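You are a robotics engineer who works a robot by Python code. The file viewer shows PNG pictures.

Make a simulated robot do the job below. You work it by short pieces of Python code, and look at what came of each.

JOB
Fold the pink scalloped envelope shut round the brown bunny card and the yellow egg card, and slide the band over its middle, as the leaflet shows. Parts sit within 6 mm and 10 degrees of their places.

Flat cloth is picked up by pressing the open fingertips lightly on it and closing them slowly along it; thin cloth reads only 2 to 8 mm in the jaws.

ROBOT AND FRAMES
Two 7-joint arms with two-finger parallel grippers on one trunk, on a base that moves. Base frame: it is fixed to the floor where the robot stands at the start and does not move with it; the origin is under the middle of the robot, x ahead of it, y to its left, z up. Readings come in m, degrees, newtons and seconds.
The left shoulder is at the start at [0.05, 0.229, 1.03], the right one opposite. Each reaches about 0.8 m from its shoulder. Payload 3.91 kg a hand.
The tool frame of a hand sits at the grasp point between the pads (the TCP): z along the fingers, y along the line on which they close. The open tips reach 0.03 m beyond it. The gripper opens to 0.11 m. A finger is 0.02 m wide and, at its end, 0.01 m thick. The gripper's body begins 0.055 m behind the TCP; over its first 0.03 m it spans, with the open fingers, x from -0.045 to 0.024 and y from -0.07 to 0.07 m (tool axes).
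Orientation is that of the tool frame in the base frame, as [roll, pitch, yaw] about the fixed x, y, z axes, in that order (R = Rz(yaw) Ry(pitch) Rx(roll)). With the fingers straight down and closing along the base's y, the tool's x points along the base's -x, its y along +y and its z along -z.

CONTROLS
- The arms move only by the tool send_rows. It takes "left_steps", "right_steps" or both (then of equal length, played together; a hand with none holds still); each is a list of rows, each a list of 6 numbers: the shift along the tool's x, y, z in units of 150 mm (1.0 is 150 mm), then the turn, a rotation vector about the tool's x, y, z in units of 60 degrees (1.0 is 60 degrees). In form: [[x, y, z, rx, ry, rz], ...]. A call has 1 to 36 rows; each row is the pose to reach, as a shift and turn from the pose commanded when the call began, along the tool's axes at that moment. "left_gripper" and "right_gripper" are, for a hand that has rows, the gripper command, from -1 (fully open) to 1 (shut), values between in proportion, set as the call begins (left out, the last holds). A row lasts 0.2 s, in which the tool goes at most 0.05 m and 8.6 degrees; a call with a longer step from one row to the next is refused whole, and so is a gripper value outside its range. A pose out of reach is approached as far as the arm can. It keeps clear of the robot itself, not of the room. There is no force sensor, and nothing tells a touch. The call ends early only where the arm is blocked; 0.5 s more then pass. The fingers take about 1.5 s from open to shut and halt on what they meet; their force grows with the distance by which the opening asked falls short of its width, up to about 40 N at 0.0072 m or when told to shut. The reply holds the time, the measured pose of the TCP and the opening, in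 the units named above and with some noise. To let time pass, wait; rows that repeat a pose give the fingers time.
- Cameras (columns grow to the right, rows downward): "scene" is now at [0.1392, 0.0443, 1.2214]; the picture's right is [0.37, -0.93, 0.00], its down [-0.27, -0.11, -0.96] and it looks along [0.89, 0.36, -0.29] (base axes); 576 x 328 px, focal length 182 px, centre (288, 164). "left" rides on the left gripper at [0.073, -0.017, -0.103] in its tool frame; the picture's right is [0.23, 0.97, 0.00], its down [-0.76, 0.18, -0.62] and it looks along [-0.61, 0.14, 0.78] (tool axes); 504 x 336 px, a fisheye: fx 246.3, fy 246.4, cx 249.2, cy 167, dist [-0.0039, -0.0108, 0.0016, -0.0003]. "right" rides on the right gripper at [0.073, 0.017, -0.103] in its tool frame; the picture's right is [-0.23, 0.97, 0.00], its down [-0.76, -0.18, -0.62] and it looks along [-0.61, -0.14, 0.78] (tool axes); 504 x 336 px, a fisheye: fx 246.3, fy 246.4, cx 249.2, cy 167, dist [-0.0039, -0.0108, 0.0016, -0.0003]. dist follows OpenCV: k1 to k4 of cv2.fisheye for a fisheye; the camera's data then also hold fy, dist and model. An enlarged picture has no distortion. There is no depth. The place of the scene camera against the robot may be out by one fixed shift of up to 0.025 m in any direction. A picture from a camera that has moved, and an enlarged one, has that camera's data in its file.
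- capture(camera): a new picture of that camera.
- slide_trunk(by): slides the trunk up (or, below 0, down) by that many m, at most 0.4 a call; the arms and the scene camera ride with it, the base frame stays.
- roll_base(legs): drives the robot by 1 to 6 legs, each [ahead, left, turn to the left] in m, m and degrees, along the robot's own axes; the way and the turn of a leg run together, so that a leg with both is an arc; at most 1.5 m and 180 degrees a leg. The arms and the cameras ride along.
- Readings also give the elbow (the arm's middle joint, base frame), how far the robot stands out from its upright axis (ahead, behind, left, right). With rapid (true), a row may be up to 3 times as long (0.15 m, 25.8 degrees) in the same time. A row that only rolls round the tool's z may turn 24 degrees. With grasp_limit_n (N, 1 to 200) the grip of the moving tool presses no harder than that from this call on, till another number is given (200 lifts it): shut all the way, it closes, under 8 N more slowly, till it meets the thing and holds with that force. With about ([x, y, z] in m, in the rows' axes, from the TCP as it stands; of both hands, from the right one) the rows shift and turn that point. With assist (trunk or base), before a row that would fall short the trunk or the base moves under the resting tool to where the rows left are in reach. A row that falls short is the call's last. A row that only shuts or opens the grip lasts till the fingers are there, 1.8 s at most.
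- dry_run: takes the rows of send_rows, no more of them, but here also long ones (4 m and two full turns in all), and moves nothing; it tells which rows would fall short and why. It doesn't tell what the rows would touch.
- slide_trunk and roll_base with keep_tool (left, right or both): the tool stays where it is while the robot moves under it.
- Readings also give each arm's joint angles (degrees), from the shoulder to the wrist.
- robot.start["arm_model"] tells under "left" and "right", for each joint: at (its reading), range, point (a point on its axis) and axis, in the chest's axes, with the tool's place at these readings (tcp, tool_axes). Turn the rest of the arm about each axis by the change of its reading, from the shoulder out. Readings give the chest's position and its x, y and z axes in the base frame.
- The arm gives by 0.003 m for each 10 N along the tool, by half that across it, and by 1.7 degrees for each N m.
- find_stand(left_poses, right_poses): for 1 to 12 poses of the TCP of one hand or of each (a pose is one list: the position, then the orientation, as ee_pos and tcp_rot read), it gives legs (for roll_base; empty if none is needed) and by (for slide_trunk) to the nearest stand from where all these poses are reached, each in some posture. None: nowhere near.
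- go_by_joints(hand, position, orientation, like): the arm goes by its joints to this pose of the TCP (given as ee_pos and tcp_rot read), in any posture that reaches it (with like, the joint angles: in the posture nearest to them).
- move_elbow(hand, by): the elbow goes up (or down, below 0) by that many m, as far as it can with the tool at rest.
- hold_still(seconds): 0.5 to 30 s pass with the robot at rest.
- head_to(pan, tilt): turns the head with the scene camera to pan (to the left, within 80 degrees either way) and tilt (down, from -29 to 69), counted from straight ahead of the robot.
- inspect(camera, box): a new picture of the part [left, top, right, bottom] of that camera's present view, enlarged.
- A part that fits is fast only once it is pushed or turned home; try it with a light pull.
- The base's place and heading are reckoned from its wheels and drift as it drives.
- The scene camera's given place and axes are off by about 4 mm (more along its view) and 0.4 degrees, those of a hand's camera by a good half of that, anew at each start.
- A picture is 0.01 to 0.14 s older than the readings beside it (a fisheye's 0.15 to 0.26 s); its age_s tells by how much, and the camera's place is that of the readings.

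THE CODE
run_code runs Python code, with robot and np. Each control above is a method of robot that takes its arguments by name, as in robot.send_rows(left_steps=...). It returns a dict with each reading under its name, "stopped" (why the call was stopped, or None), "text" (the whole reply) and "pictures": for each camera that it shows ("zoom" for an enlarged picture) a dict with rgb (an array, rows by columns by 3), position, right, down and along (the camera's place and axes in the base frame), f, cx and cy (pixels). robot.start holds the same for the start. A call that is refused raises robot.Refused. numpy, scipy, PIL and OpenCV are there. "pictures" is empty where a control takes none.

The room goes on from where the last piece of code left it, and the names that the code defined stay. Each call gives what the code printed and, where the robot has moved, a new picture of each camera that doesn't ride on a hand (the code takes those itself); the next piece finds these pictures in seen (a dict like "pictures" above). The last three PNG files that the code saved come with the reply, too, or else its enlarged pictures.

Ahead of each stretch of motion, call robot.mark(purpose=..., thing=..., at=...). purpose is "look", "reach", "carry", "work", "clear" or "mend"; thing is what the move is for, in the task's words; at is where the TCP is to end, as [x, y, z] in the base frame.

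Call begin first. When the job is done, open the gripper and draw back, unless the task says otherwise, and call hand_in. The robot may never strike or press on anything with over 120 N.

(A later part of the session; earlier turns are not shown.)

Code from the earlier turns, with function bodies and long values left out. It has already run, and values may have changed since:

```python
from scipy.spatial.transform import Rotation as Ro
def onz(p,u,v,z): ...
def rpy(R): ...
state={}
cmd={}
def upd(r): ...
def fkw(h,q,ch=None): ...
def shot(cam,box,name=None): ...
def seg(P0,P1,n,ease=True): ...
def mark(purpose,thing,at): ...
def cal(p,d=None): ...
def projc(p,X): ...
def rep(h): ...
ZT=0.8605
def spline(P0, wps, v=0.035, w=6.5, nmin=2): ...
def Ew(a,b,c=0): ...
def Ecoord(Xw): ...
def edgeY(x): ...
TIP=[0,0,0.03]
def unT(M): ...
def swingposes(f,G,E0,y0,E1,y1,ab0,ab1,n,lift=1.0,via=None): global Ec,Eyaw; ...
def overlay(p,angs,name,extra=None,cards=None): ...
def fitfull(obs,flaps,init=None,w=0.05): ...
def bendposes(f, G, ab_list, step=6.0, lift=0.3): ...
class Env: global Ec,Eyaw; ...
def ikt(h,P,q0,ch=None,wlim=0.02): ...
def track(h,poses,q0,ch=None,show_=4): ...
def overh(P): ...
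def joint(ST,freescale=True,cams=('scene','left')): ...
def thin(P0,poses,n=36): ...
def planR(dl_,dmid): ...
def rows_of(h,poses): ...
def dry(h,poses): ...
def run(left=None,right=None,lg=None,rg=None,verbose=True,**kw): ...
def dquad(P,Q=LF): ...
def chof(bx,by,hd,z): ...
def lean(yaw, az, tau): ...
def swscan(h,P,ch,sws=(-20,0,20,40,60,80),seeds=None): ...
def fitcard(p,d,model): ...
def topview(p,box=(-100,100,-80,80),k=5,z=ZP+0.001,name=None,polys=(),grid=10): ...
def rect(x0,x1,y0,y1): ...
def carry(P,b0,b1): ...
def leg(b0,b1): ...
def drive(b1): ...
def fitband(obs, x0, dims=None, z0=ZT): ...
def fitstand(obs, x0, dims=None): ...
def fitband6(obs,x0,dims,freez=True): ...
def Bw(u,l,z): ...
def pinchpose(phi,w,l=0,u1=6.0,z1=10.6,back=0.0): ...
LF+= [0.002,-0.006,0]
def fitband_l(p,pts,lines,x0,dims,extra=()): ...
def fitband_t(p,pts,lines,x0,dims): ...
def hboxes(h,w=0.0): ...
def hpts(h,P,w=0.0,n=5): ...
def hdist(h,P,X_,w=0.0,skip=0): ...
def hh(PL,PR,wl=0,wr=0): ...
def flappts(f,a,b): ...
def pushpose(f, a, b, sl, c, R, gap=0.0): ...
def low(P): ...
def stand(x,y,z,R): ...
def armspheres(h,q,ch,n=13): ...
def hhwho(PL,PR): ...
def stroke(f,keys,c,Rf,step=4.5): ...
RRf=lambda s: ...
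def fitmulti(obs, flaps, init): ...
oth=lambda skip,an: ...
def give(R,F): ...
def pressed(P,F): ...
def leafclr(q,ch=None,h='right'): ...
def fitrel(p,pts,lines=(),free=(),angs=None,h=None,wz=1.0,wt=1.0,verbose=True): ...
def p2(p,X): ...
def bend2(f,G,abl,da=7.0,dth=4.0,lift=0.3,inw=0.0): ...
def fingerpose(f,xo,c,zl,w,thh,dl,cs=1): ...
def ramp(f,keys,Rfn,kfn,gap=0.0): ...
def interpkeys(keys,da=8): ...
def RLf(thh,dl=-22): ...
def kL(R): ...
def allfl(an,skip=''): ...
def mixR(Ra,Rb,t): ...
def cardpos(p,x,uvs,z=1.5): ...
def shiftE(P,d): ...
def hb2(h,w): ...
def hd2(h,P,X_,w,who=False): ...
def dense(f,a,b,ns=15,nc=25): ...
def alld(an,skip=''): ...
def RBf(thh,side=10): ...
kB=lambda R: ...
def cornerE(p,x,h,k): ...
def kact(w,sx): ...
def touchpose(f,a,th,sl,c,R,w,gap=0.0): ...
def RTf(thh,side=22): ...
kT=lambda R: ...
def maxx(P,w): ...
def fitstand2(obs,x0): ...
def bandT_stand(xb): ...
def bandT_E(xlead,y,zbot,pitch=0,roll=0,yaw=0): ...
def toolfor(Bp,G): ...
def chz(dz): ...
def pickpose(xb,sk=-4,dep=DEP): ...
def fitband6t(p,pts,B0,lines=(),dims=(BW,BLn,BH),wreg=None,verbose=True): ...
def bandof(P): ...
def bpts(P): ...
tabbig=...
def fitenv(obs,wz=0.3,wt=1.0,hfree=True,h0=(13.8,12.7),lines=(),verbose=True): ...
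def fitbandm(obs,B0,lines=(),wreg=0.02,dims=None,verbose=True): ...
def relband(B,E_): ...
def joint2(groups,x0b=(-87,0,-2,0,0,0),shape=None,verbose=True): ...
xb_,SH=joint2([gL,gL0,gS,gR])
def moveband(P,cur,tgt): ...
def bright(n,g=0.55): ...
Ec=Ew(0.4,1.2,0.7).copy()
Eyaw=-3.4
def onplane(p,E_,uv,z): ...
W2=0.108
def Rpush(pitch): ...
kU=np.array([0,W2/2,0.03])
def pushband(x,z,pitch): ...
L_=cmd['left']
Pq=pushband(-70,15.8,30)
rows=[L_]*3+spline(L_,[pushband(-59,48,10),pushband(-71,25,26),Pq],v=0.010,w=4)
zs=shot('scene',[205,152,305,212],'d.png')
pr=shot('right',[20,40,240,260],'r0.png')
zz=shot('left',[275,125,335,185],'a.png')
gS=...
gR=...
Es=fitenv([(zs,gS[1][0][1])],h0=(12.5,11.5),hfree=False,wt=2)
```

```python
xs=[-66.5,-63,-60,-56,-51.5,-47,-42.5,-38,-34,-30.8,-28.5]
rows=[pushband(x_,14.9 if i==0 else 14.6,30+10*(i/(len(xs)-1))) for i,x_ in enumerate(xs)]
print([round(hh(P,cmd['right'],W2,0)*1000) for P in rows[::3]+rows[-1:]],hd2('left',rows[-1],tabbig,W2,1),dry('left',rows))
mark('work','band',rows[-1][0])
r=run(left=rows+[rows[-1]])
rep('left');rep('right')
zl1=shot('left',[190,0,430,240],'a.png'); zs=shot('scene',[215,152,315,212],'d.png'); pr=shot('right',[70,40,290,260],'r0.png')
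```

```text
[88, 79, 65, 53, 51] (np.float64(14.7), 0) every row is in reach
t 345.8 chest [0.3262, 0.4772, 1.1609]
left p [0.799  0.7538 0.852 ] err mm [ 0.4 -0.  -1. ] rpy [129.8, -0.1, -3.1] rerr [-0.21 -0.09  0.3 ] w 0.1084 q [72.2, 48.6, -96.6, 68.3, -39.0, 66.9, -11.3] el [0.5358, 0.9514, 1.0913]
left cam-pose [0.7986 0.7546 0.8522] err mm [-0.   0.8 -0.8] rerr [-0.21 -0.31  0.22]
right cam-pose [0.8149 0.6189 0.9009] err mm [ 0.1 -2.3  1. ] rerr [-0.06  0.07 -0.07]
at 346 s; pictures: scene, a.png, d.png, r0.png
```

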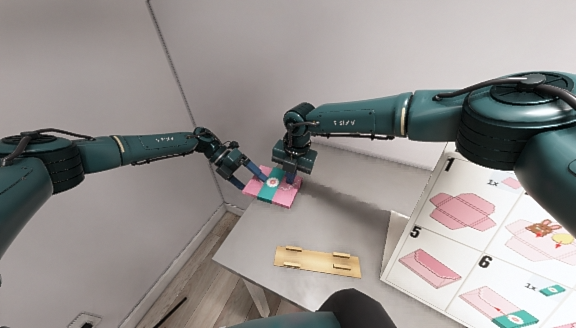

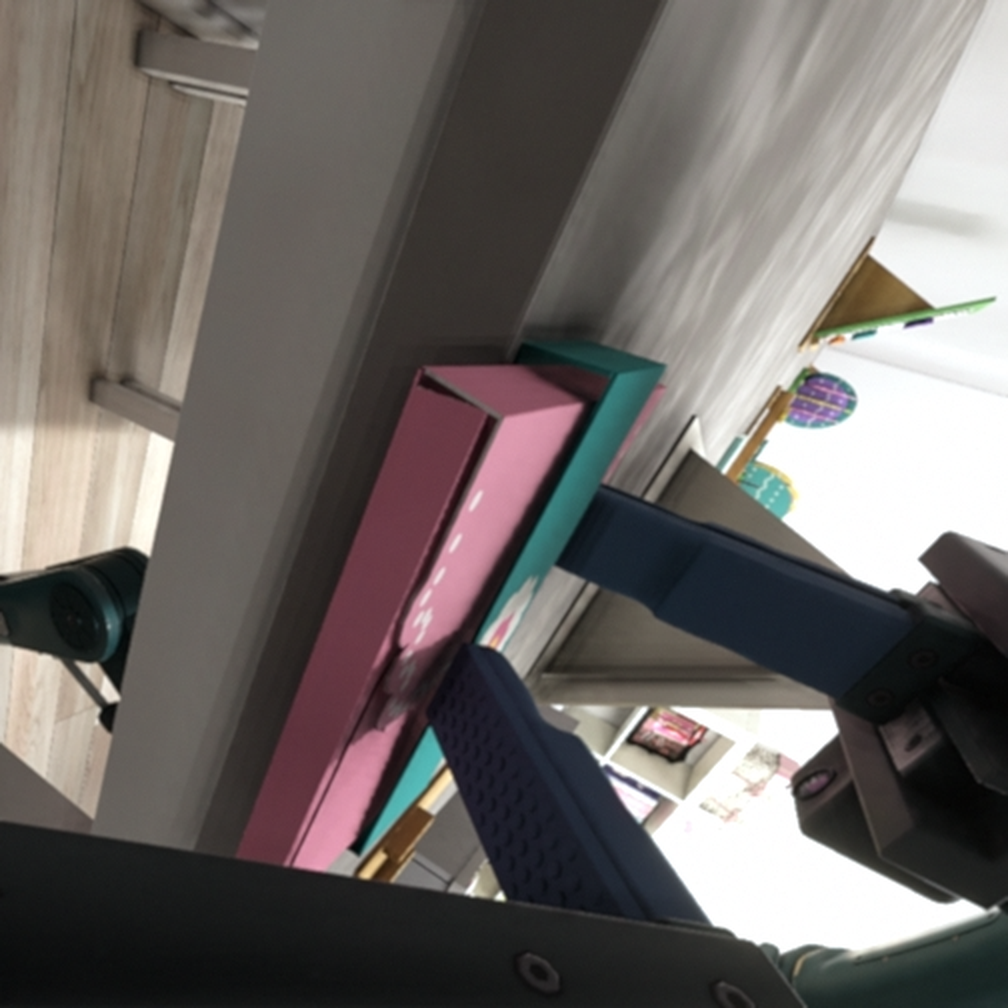

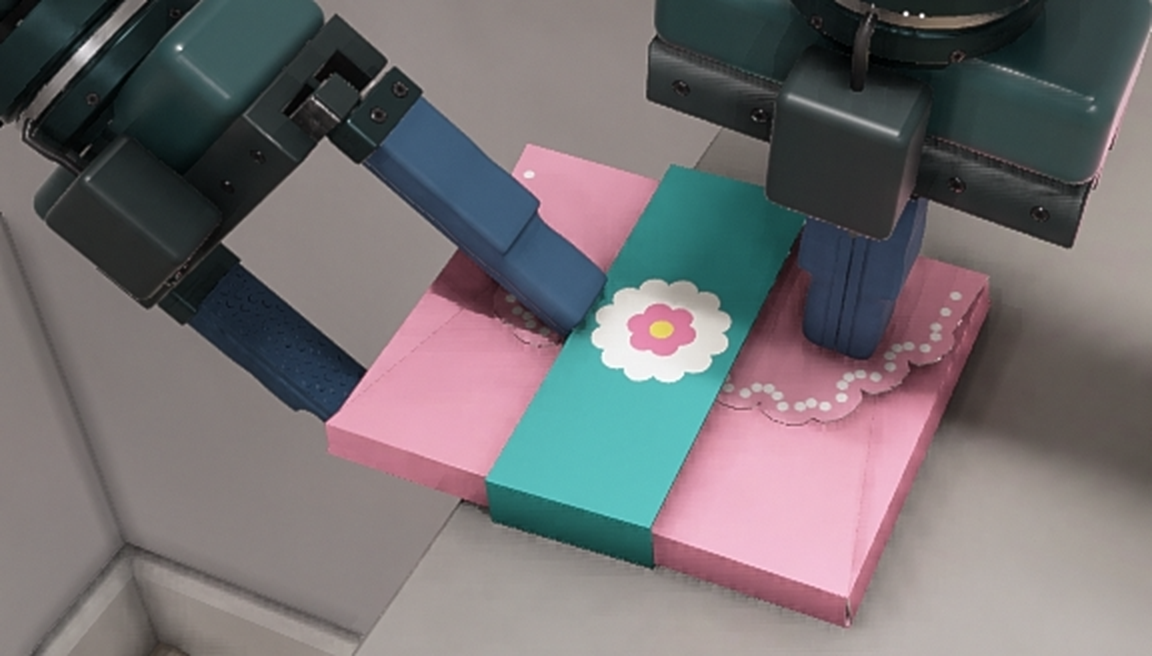

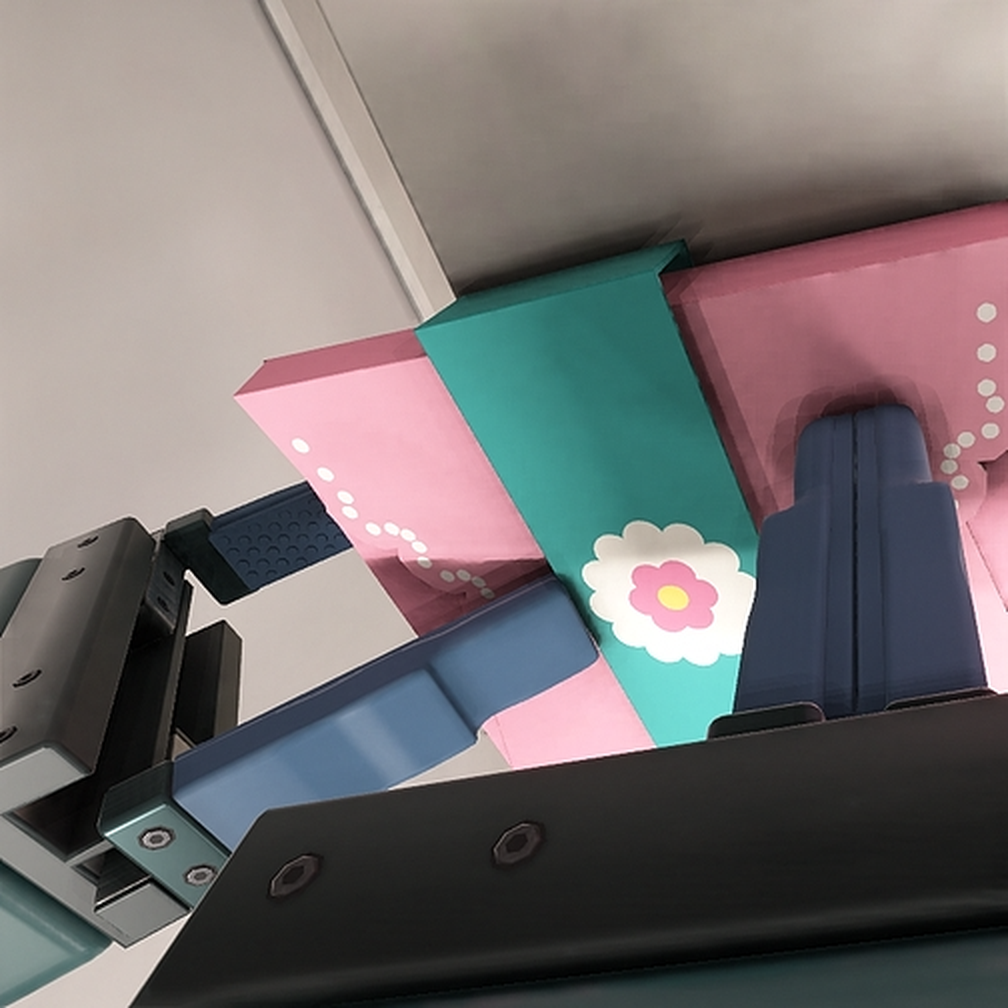

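```python
gS=(0.8,[(zs,{'TLt':(528,144),'BLt':(326,422),'BLb':(328,454),'BRt':(847,595),'BRb':(849,627),'TRt':(988,275)},{(-1,1,1):(671,165),(-1,-1,1):(486,479),(-1,-1,-1):(492,521),(1,-1,1):(651,528),(1,-1,-1):(654,568)},[],[])])
gR=(0.8,[(pr,{'TLt':(233,396),'TLb':(266,360)},{(-1,1,1):(415,330),(1,1,1):(657,273),(1,1,-1):(683,239)},[('TLb','TRb',(1005,201)),('TLt','TRt',(1000,231))],[((-1,1,1),(-1,-1,1),(656,746)),((1,1,1),(1,-1,1),(755,530))])])
xb_,_=joint2([gS,gR],x0b=(20,0,-1,0,0,0),shape=SH); print('band centre',xb_[0]-SH[2]/2)
qr=np.array(state['right_joint angles'],float); print('leaf now',leafclr(qr))
Rc=cmd['right']; e0=Ecoord(Rc[0]+Rc[1]@TIP); print(e0, low(Rc), rpy(Rc[1]))
for D,az,tau in ((50,-105,7),(50,-150,3),(50,150,5),(50,110,6),(50,90,6)):
    R1_=lean(Eyaw+1,az,tau)
    pp=[]
    for t in np.linspace(0,1,9)[1:]:
        pp.append(stand(e0[0]+D*t,e0[1],low(Rc)*1000 if abs(low(Rc))<1 else low(Rc),mixR(Rc[1],R1_,t)))
    qq=track('right',pp,qr); print(D,az,tau,[round(leafclr(q),3) for q in qq[1::2]])
```

```text
band lead-bottom [20.57  1.24 -0.06] roll,pitch,yaw [-0.26 -0.66  1.7 ] sd [0.25 0.19 0.38 0.33 0.45 0.17] rms 0.77
shape [ 12.5   11.48  45.79 124.95  17.17   0.96  57.48  57.92] cams [[-0.2, -2.1, 3.3, 0.3, 0.7, 0.6], [1.0, 1.8, -1.9, 0.0, 0.9, 1.0]]
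far gap x -93.7  side clr 3.54  under -0.60  over 3.36
near gap x -97.4  side clr 1.04  under -1.18  over 4.96
band centre -2.3272648233872744
leaf now 0.033276893769984314
[41.673  24.8237  9.6313] 8.324506025822354 [-173.1617   -1.4996   -2.6896]
max err 0.0 at 1/8 margins [72. 19. 32. 64. 89. 52. 96.] end [  98.    4. -115.   76.  -75.   61.   76.]
50 -105 7 [0.026, 0.02, 0.015, 0.01]
max err 0.0 at 1/8 margins [72. 18. 31. 63. 89. 49. 95.] end [  98.    0. -116.   73.  -75.   66.   77.]
50 -150 3 [0.029, 0.027, 0.024, 0.022]
max err 0.0 at 1/8 margins [71. 18. 29. 63. 88. 47. 93.] end [  99.   -3. -118.   71.  -76.   68.   79.]
50 150 5 [0.032, 0.032, 0.033, 0.033]
max err 0.0 at 0/8 margins [72. 18. 30. 62. 90. 42. 96.] end [  98.   -5. -117.   66.  -74.   73.   76.]
50 110 6 [0.033, 0.034, 0.035, 0.035]
max err 0.0 at 0/8 margins [73. 17. 30. 61. 91. 40. 98.] end [  97.   -6. -117.   63.  -73.   75.   73.]
50 90 6 [0.033, 0.033, 0.033, 0.033]
at 346 s; pictures: none, as the robot has not moved
```

```python
D=50.0; R1_=lean(Eyaw+0.7,172,5); n=12
ts=0.5-0.5*np.cos(np.pi*np.arange(1,n+1)/n)
zl=low(Rc)
PRj=[stand(e0[0]+D*t,e0[1],zl-1.0*min(1,(i+1)/2),mixR(Rc[1],R1_,t)) for i,t in enumerate(ts)]
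PLj=[pushband(-28.5+D*t+2.0*min(1,(i+1)/3),14.5,40+2*t) for i,t in enumerate(ts)]
print((stand(e0[0],e0[1],zl,Rc[1])[0]-Rc[0]).round(5))
tabdeep=np.array([[x,edgeY(x),ZT-z] for x in np.arange(0.72,0.87,0.004) for z in np.arange(0,0.11,0.005)])
print([round(hh(a,b,W2,0)*1000) for a,b in zip(PLj,PRj)],[hd2('left',P,tabdeep,W2,1) for P in PLj[-3:]])
qq=track('right',PRj,qr); print([round(leafclr(q),3) for q in qq[1::2]]); print(dry('left',PLj),dry('right',PRj))
```

```text
[0. 0. 0.]
[50, 49, 48, 48, 47, 47, 46, 44, 42, 41, 40, 40] [(np.float64(20.3), 2), (np.float64(17.9), 2), (np.float64(17.1), 2)]
max err 0.0 at 5/12 margins [71. 18. 30. 62. 86. 48. 92.] end [  99.   -1. -117.   73.  -78.   67.   80.]
[0.031, 0.03, 0.03, 0.029, 0.028, 0.027]
every row is in reach every row is in reach
at 346 s; pictures: scene
```

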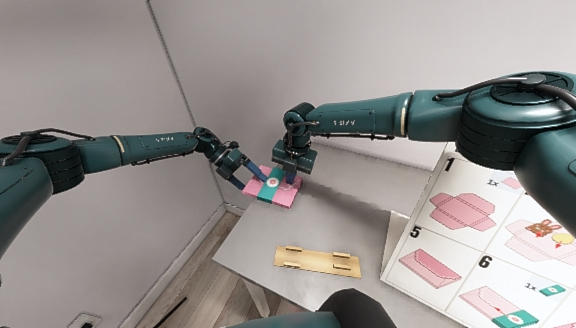

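```python
mark('carry','banded envelope (back from the table edge)',PLj[-1][0])
r=run(left=PLj[:4],right=PRj[:4])
zs=shot('scene',[215,152,315,212],'d.png')
```

```text
t 346.9 chest [0.3262, 0.4773, 1.1608]
left p [0.7973 0.7408 0.8523] err mm [-0.4  1.3 -1.1] rpy [130.0, 0.1, -3.2] rerr [-0.49  0.13  0.2 ] w 0.1084 q [72.5, 48.1, -96.9, 70.6, -39.9, 64.9, -9.1] el [0.5365, 0.9504, 1.0935]
right p [0.8142 0.6115 0.9028] err mm [0.5 1.8 4. ] rpy [-174.9, -2.6, -2.8] rerr [ 0.07 -0.23 -0.07] w 0.0002 q [97.9, -4.4, -116.5, 67.2, -72.3, 63.1, 75.7] el [0.7012, 0.3302, 1.1914]
at 347 s; pictures: scene, d.png
```

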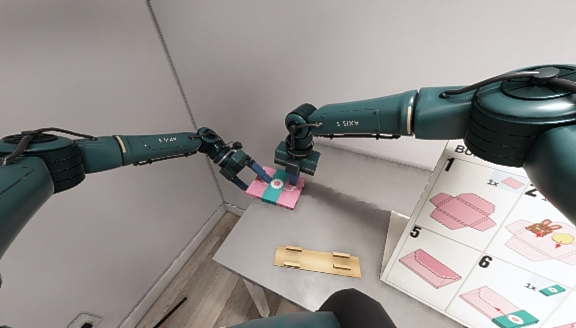

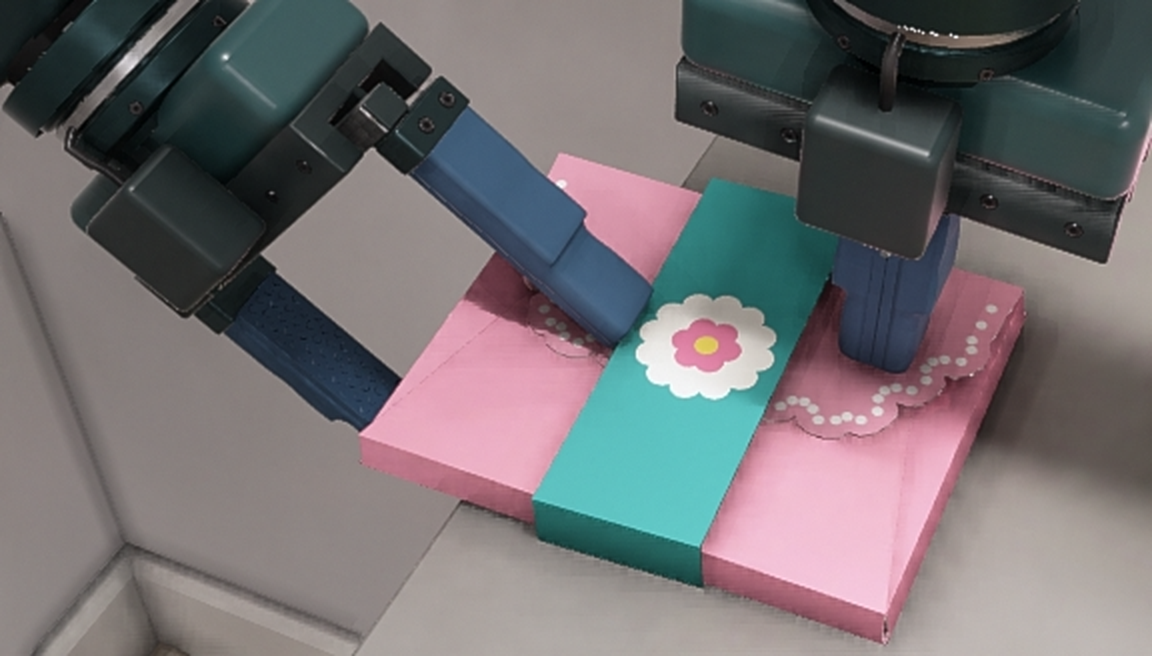

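```python
EcOld=Ec.copy(); Ec=Ew(10.5,0,0.7).copy()
gS=(0.8,[(zs,{'TLt':(560,153),'BLt':(360,433),'BLb':(362,465),'BRt':(884,612),'BRb':(886,644),'TRt':(1023,287)},{(-1,1,1):(711,179),(-1,-1,1):(533,498),(-1,-1,-1):(538,539),(1,-1,1):(700,547),(1,-1,-1):(702,587)},[],[])])
xb_,_=joint2([gS],x0b=(22,0,-1,0,0,0),shape=SH); print('band centre',xb_[0]-SH[2]/2)
Ec=EcOld.copy()
```

```text
band lead-bottom [22.72  2.35 -2.09] roll,pitch,yaw [-0.58 -0.23  2.53] sd [1.02 1.78 2.49 0.5  0.67 0.24] rms 0.51
shape [ 12.5   11.48  45.79 124.95  17.17   0.96  57.48  57.92] cams [[-0.1, -2.3, 2.9, 0.6, 0.7, 0.1]]
far gap x -95.0  side clr 4.62  under 1.76  over 0.99
near gap x -100.4  side clr -0.11  under 0.50  over 3.27
band centre -0.17724298088752377
at 347 s; pictures: none, as the robot has not moved
```

```python
n=9; ts2=0.25+0.75*(0.5-0.5*np.cos(np.pi*np.arange(1,n+1)/n))
PRj=[stand(e0[0]+D*t,e0[1],zl-1.0,mixR(Rc[1],R1_,t)) for t in ts2]
PLj=[pushband(-28.5+D*t+1.2,14.6,40+2*t) for t in ts2]
r=run(left=PLj+[PLj[-1]],right=PRj+[PRj[-1]])
print('leaf',leafclr(np.array(state['right_joint angles'])))
zs=shot('scene',[228,156,328,216],'d.png'); pr=shot('right',[70,30,310,270],'r0.png')
```

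```text
t 349.0 chest [0.3262, 0.4773, 1.1608]
left p [0.7959 0.7043 0.8554] err mm [0.3 0.8 0.4] rpy [131.9, 0.1, -3.4] rerr [-0.09  0.11  0.  ] w 0.1084 q [73.9, 46.5, -98.1, 75.8, -43.1, 60.0, -3.2] el [0.547, 0.9419, 1.0951]
right p [0.8103 0.5763 0.9028] err mm [0.1 1.1 4.2] rpy [179.8, -4.9, -2.6] rerr [0.27 0.07 0.1 ] w 0.0002 q [100.9, -1.9, -119.5, 73.6, -74.6, 64.7, 79.2] el [0.7038, 0.318, 1.2093]
leaf 0.03569527586565564
at 349 s; pictures: scene, d.png, r0.png
```

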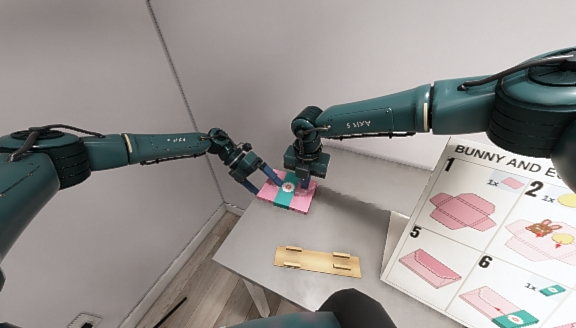

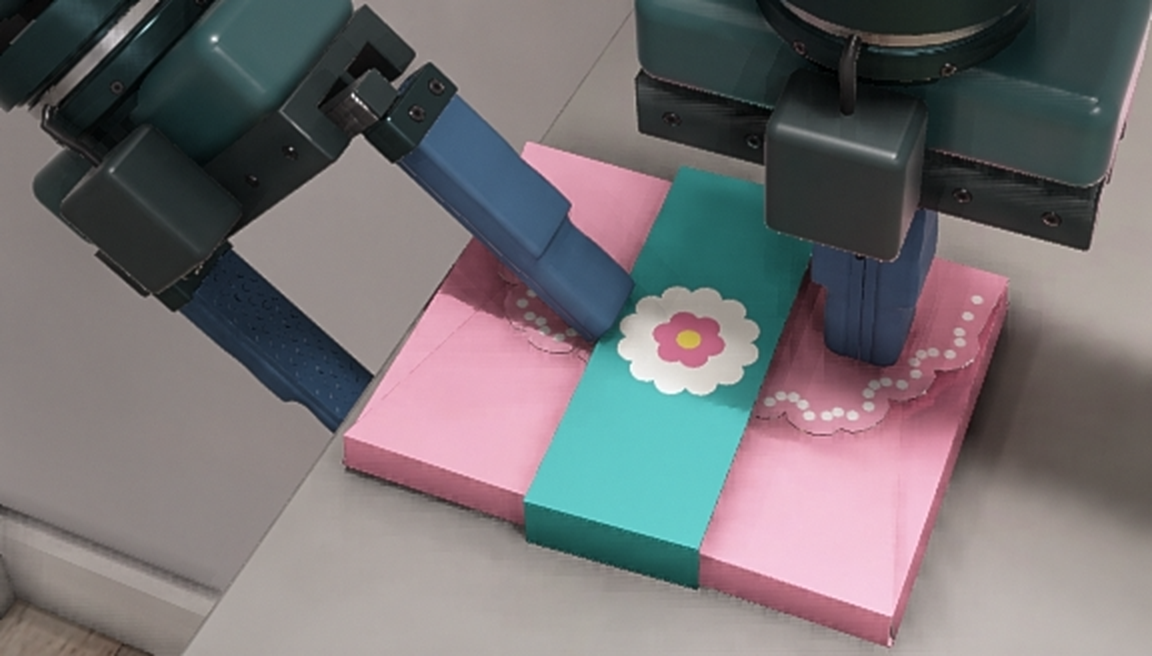

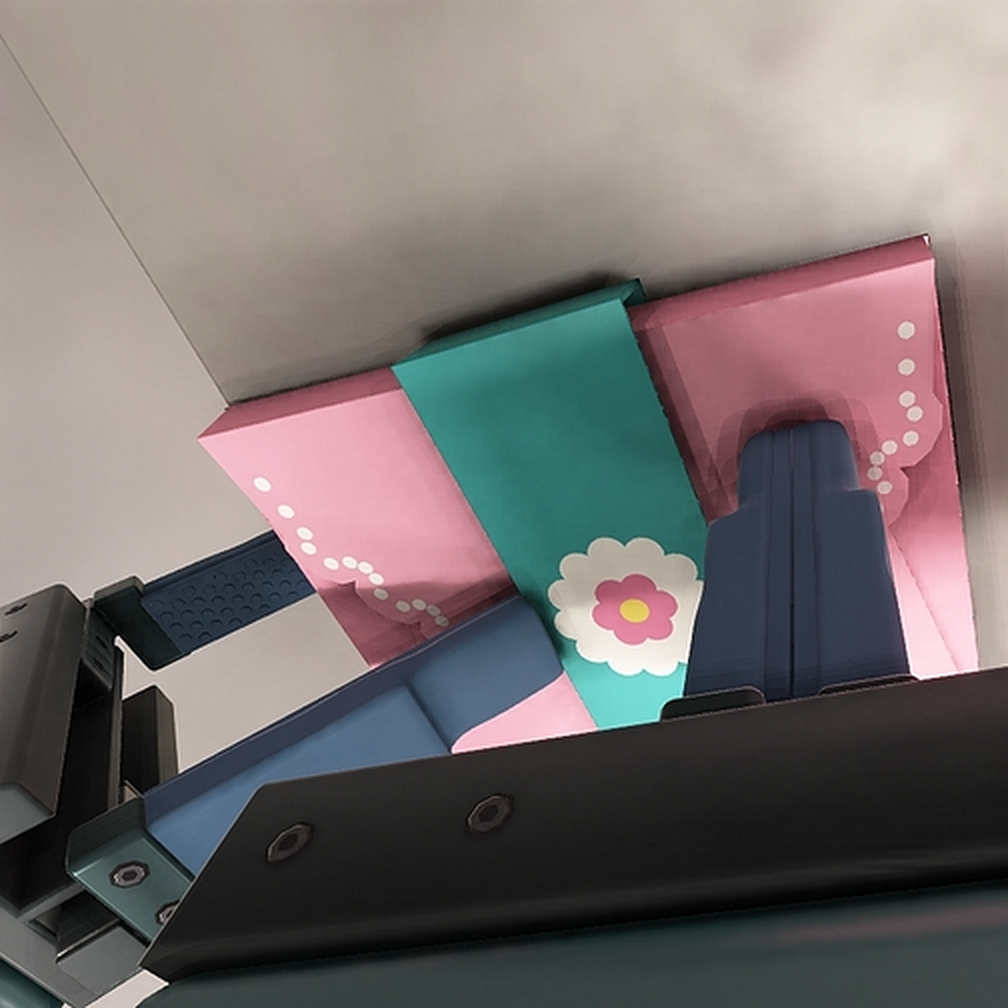

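```python
Ec=Ew(48,-1,0.7).copy()
gS=(0.8,[(zs,{'TLt':(527,142),'BLt':(343,435),'BLb':(344,467),'BRt':(889,616),'BRb':(892,647),'TRt':(1006,279)},{(-1,1,1):(680,166),(-1,-1,1):(523,500),(-1,-1,-1):(527,541),(1,-1,1):(698,550),(1,-1,-1):(699,590)},[],[])])
gR=(0.8,[(pr,{'TLt':(196,439),'TLb':(227,405),'TRb':(929,235),'TRt':(932,260)},{(-1,1,1):(392,367),(1,1,1):(620,298),(1,1,-1):(638,277)},[],[((-1,1,1),(-1,-1,1),(600,728)),((1,1,1),(1,-1,1),(704,517))])])
xb_,_=joint2([gS,gR],x0b=(22,0,-1,0,0,0),shape=SH); print('band centre',xb_[0]-SH[2]/2)
Lc=cmd['left']; Rc=cmd['right']
PLr=spline(Lc,[(Lc[0]-Lc[1][:,2]*0.02,Lc[1]),(Lc[0]+np.array([-0.02,0.075,0.085]),Lc[1]),(Lc[0]+np.array([-0.06,0.11,0.14]),Lc[1])],v=0.025,w=5)
PRr=seg(Rc,(Rc[0]+np.array([0,0,0.012]),Rc[1]),5)
PRr2=spline(PRr[-1],[(Rc[0]+np.array([-0.005,0,0.05]),Rc[1]),(Rc[0]+np.array([-0.04,-0.02,0.15]),Rc[1])],v=0.025,w=5)
print([hd2('left',P,tabdeep,W2) for P in PLr[:6]])
qr=np.array(state['right_joint angles'],float); qq=track('right',PRr+PRr2,qr); print([round(leafclr(q),3) for q in qq])
ql=track('left',PLr,np.array(state['left_joint angles'],float)); print(fkw('left',ql[-1])[2][3])
print(dry('left',PLr),dry('right',PRr+PRr2))
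```

```text
band lead-bottom [22.62  1.59 -0.49] roll,pitch,yaw [-0.5  -0.47  2.65] sd [0.22 0.19 0.41 0.34 0.48 0.16] rms 0.76
shape [ 12.5   11.48  45.79 124.95  17.17   0.96  57.47  57.93] cams [[-0.5, -1.2, 2.2, 0.7, 0.7, 0.7], [1.0, 3.6, 0.3, 0.8, -0.0, 0.8]]
far gap x -94.8  side clr 3.84  under 0.08  over 2.67
near gap x -100.5  side clr 0.66  under -1.02  over 4.79
band centre -0.2723085819646158
[np.float64(29.0), np.float64(42.6), np.float64(57.3), np.float64(73.1), np.float64(88.6), np.float64(105.0)]
max err 0.0 at 9/12 margins [54. 21. 28. 57. 88. 37. 89.] end [ 116.    7. -108.   87.  -68.   78.   83.]
[0.035, 0.035, 0.035, 0.036, 0.036, 0.042, 0.053, 0.066, 0.08, 0.094, 0.107, 0.116]
max err 0.0 at 6/9 margins [ 82.  71.  49.  55. 121.  37. 169.] end [ 88.  69. -94.  89. -42.  78.   2.]
[0.4493 1.0049 1.155 ]
every row is in reach every row is in reach
at 349 s; pictures: scene
```

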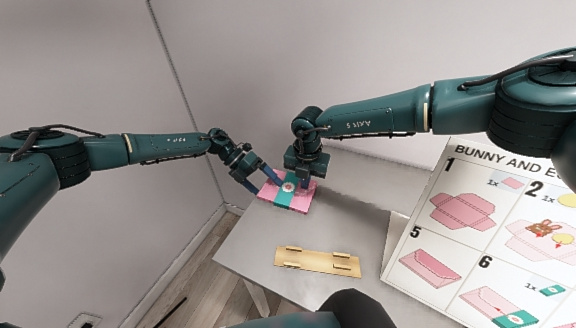

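```python
PRr=[Rc]+[(Rc[0]+np.array([0,0,dz]),Rc[1]) for dz in (0.001,0.0025,0.004,0.0055,0.0075,0.010,0.014,0.021,0.03)]
PLr=spline(Lc,[(Lc[0]-Lc[1][:,2]*0.02,Lc[1]),(Lc[0]+np.array([-0.01,0.07,0.08]),Lc[1]),(Lc[0]+np.array([-0.03,0.10,0.125]),Lc[1])],v=0.02,w=5)
mark('clear','banded envelope',PLr[-1][0])
r=run(left=PLr,right=PRr)
PRr2=spline(cmd['right'],[(Rc[0]+np.array([-0.012,-0.005,0.08]),Rc[1]),(Rc[0]+np.array([-0.04,-0.02,0.15]),Rc[1])],v=0.022,w=5)
mark('clear','banded envelope',PRr2[-1][0])
r=run(right=PRr2+[PRr2[-1]],rg=0.11)
print('leaf',leafclr(np.array(state['right_joint angles'])))
zs=shot('scene',[238,160,328,220],'d.png'); pr=shot('right',[150,110,330,240],'r0.png'); pl=shot('left',[150,40,390,240],'l0.png')
```

```text
t 351.5 chest [0.3264, 0.4781, 1.1604]
left p [0.7657 0.8017 0.9786] err mm [ 0.1 -1.8 -1.4] rpy [132.1, 0.1, -3.3] rerr [0.11 0.09 0.1 ] w 0.1084 q [85.4, 62.9, -93.6, 82.5, -42.6, 77.2, 0.9] el [0.4802, 0.994, 1.1467]
right p [0.8102 0.5753 0.9287] err mm [-0.   0.1  0.1] rpy [179.7, -4.8, -2.5] rerr [0.17 0.17 0.19] w 0.0002 q [103.7, -1.0, -117.7, 74.8, -73.1, 67.3, 78.9] el [0.6997, 0.3117, 1.2253]
t 353.4 chest [0.3264, 0.4781, 1.1604]
right p [0.7719 0.5552 1.0509] err mm [1.7 0.  2.3] rpy [179.9, -5.2, -2.6] rerr [ 0.35 -0.24  0.11] w 0.1098 q [117.5, 6.3, -109.6, 87.2, -66.4, 76.3, 82.9] el [0.6814, 0.272, 1.297]
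leaf 0.12180483369787334
at 353 s; pictures: scene, d.png, r0.png, l0.png
```

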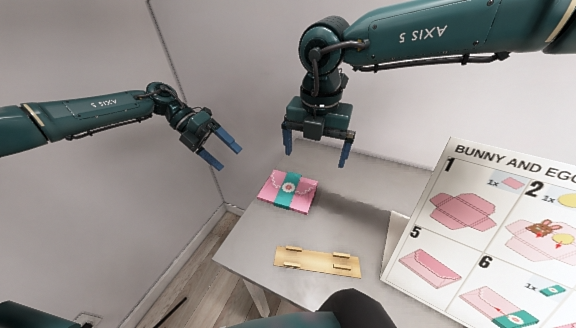

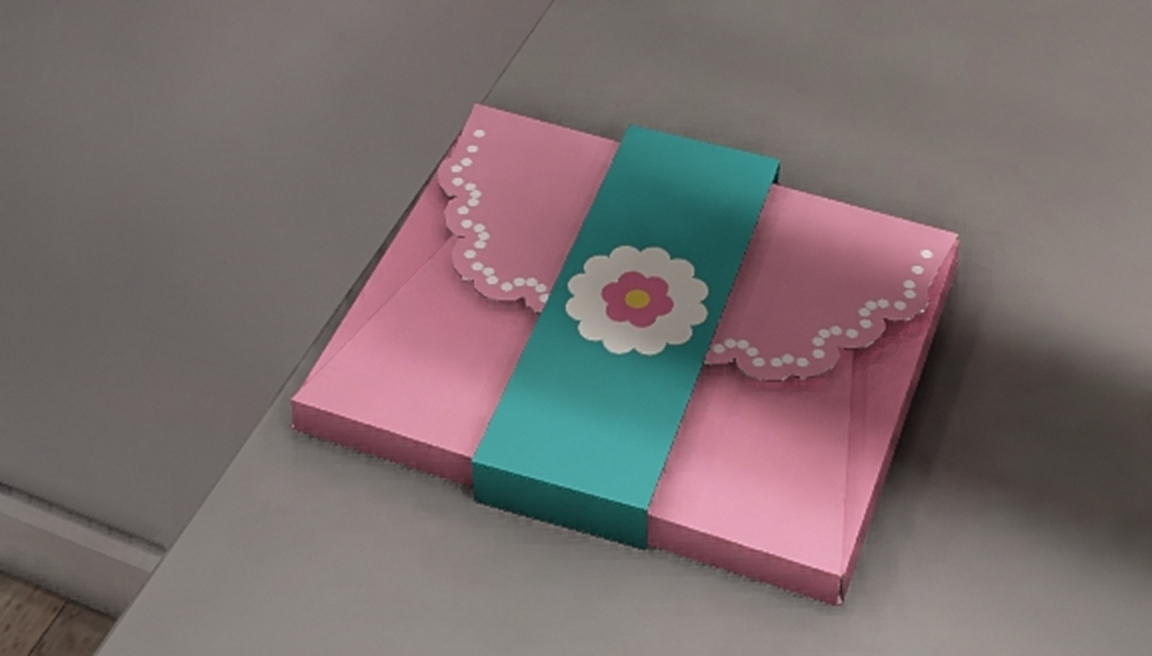

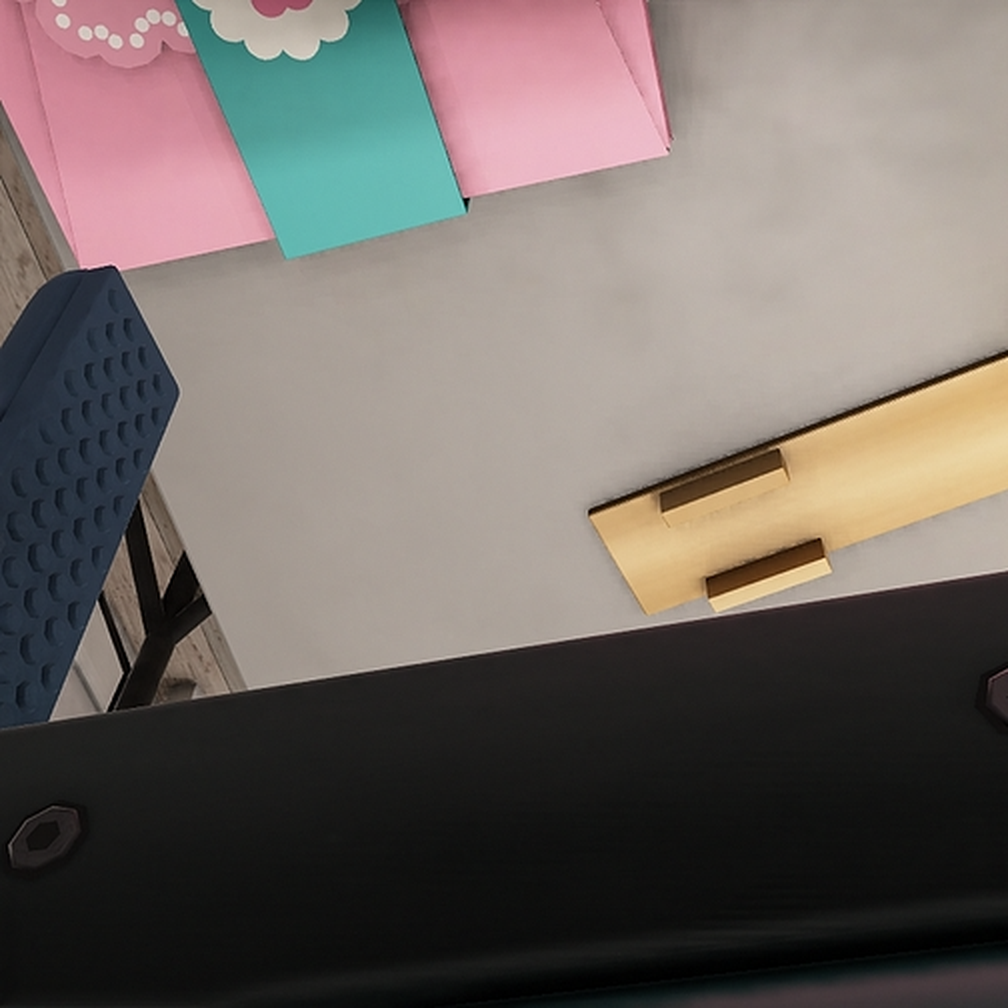

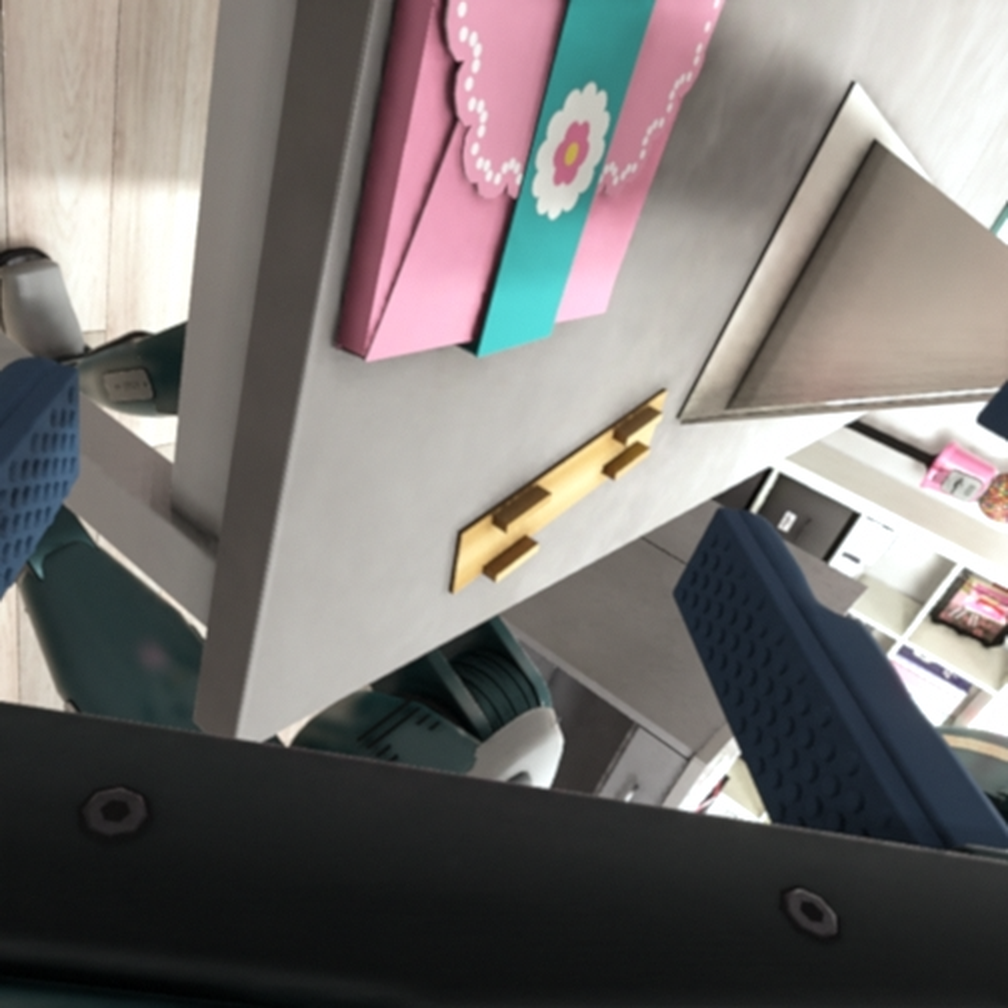

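```python
r=robot.hold_still(seconds=3); upd(r)
zs=shot('scene',[238,160,328,220],'d.png'); pr=shot('right',[135,0,295,150],'r0.png'); pl=shot('left',[210,0,340,130],'l0.png')
```

```text
at 356 s; pictures: scene, d.png, r0.png, l0.png
```

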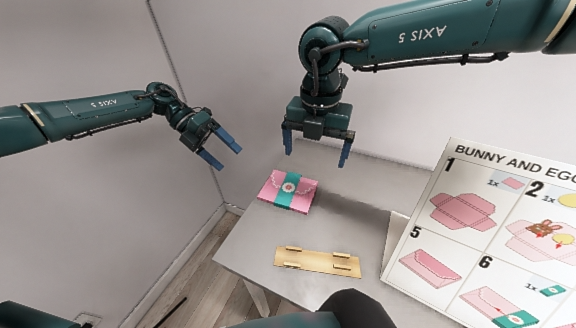

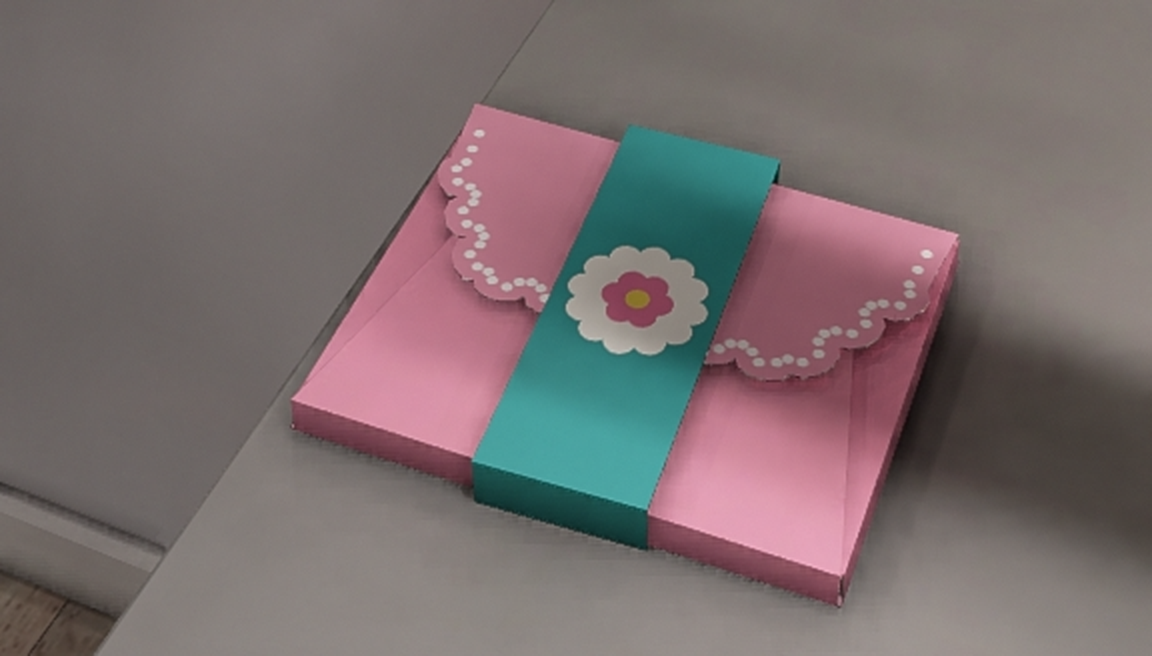

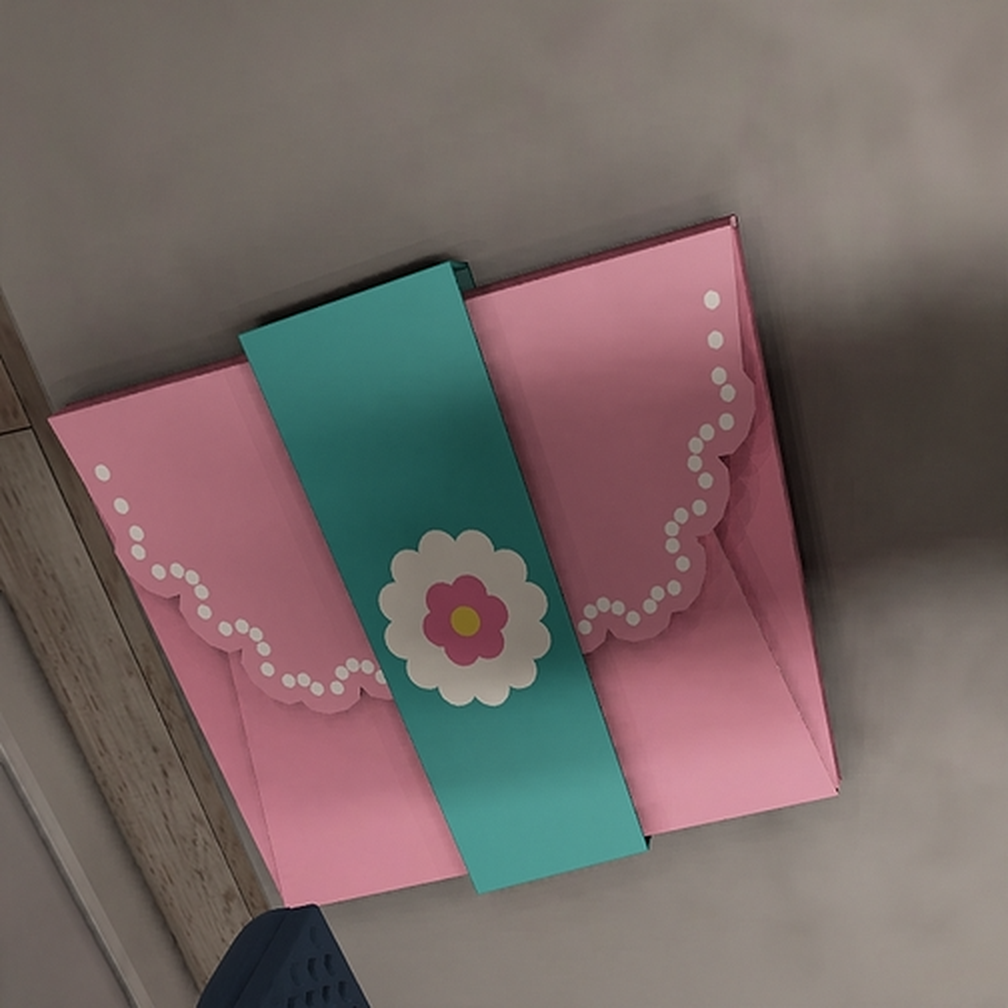

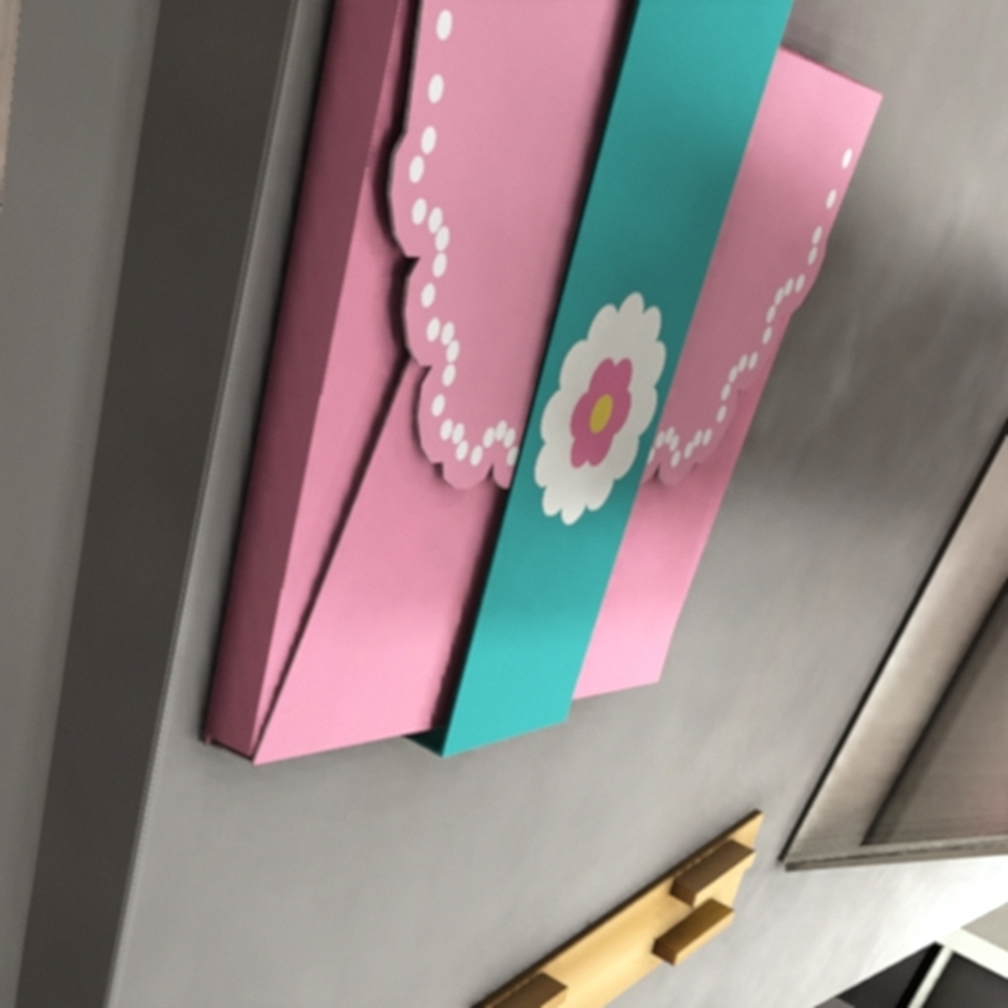

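```python
gS=(0.8,[(zs,{'TLt':(476,103),'BLt':(290,400),'BLb':(292,430),'BRt':(839,576),'BRb':(841,606),'TRt':(957,235)},{(-1,1,1):(629,124),(1,1,1):(778,160),(-1,-1,1):(472,461),(-1,-1,-1):(475,501),(1,-1,1):(647,510),(1,-1,-1):(648,549)},[],[])])
gR=(0.8,[(pr,{'TLt':(48,417),'TRb':(736,215),'TRt':(730,226),'BRt':(836,795)},{(-1,1,1):(238,336),(1,1,1):(450,261),(1,1,-1):(468,263),(-1,-1,1):(479,894),(1,-1,1):(647,850)},[],[])])
gL=(0.5,[(pl,{'BLb':(203,742),'BLt':(255,766),'BRt':(659,681),'TRt':(882,96)},{(-1,-1,1):(443,757),(1,-1,1):(567,718)},[],[])])
xb_,_=joint2([gS,gR,gL],x0b=(22,0,-1,0,0,0),shape=SH)
c=xb_[:3]+Ro.from_rotvec(np.radians(xb_[3:])).apply([-SH[2]/2,0,0]); print('band centre',c.round(2))
p0=shot('scene',[262,232,372,292],'rest.png')
s=seen['scene'] if 'scene' in seen else None
pf=robot.capture(camera='scene')['pictures']['scene']; pf['cam']='scene'
for nm,uv in (('rest',(278,246.5)),('rest',(273,265)),('rest',(359,257)),('rest',(361,278))):
    print(nm,onz(cal(pf),uv[0],uv[1],ZT+0.003).round(3))
print('leaflet TL',np.round(projc(pf,LF[1]),1))
```

```text
band lead-bottom [22.47  1.76 -0.9 ] roll,pitch,yaw [-0.32  0.29  2.77] sd [0.17 0.14 0.36 0.27 0.39 0.12] rms 0.84
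shape [ 12.5   11.48  45.79 124.95  17.17   0.96  57.48  57.93] cams [[1.1, -2.0, 2.6, 0.8, -0.2, 0.6], [4.0, 2.1, 2.7, -0.1, -1.0, 0.7], [-3.7, -0.1, 1.4, 0.2, 0.5, 0.9]]
far gap x -94.5  side clr 4.01  under 0.28  over 2.48
near gap x -100.4  side clr 0.48  under -0.39  over 4.16
band centre [-0.4   0.66 -0.78]
rest [0.624 0.592 0.864]
rest [0.583 0.588 0.864]
rest [0.658 0.413 0.864]
rest [0.616 0.407 0.864]
leaflet TL [450.6 135.4]
at 356 s; pictures: rest.png
```

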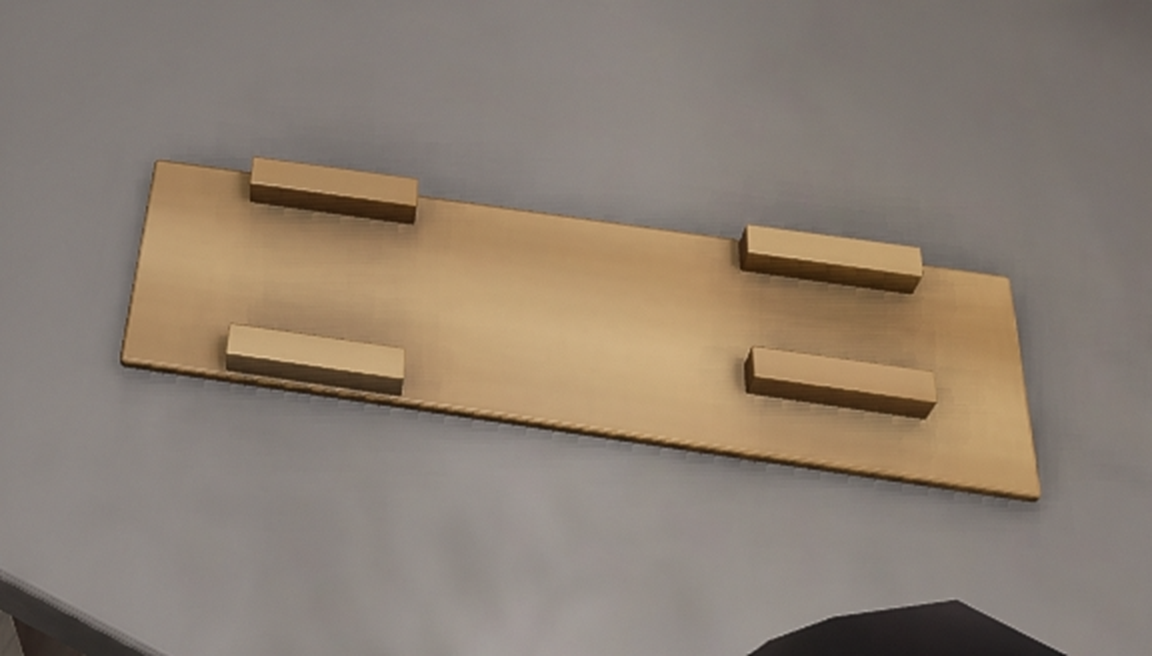

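Request:
hand_in()

```text
Handed in.
```

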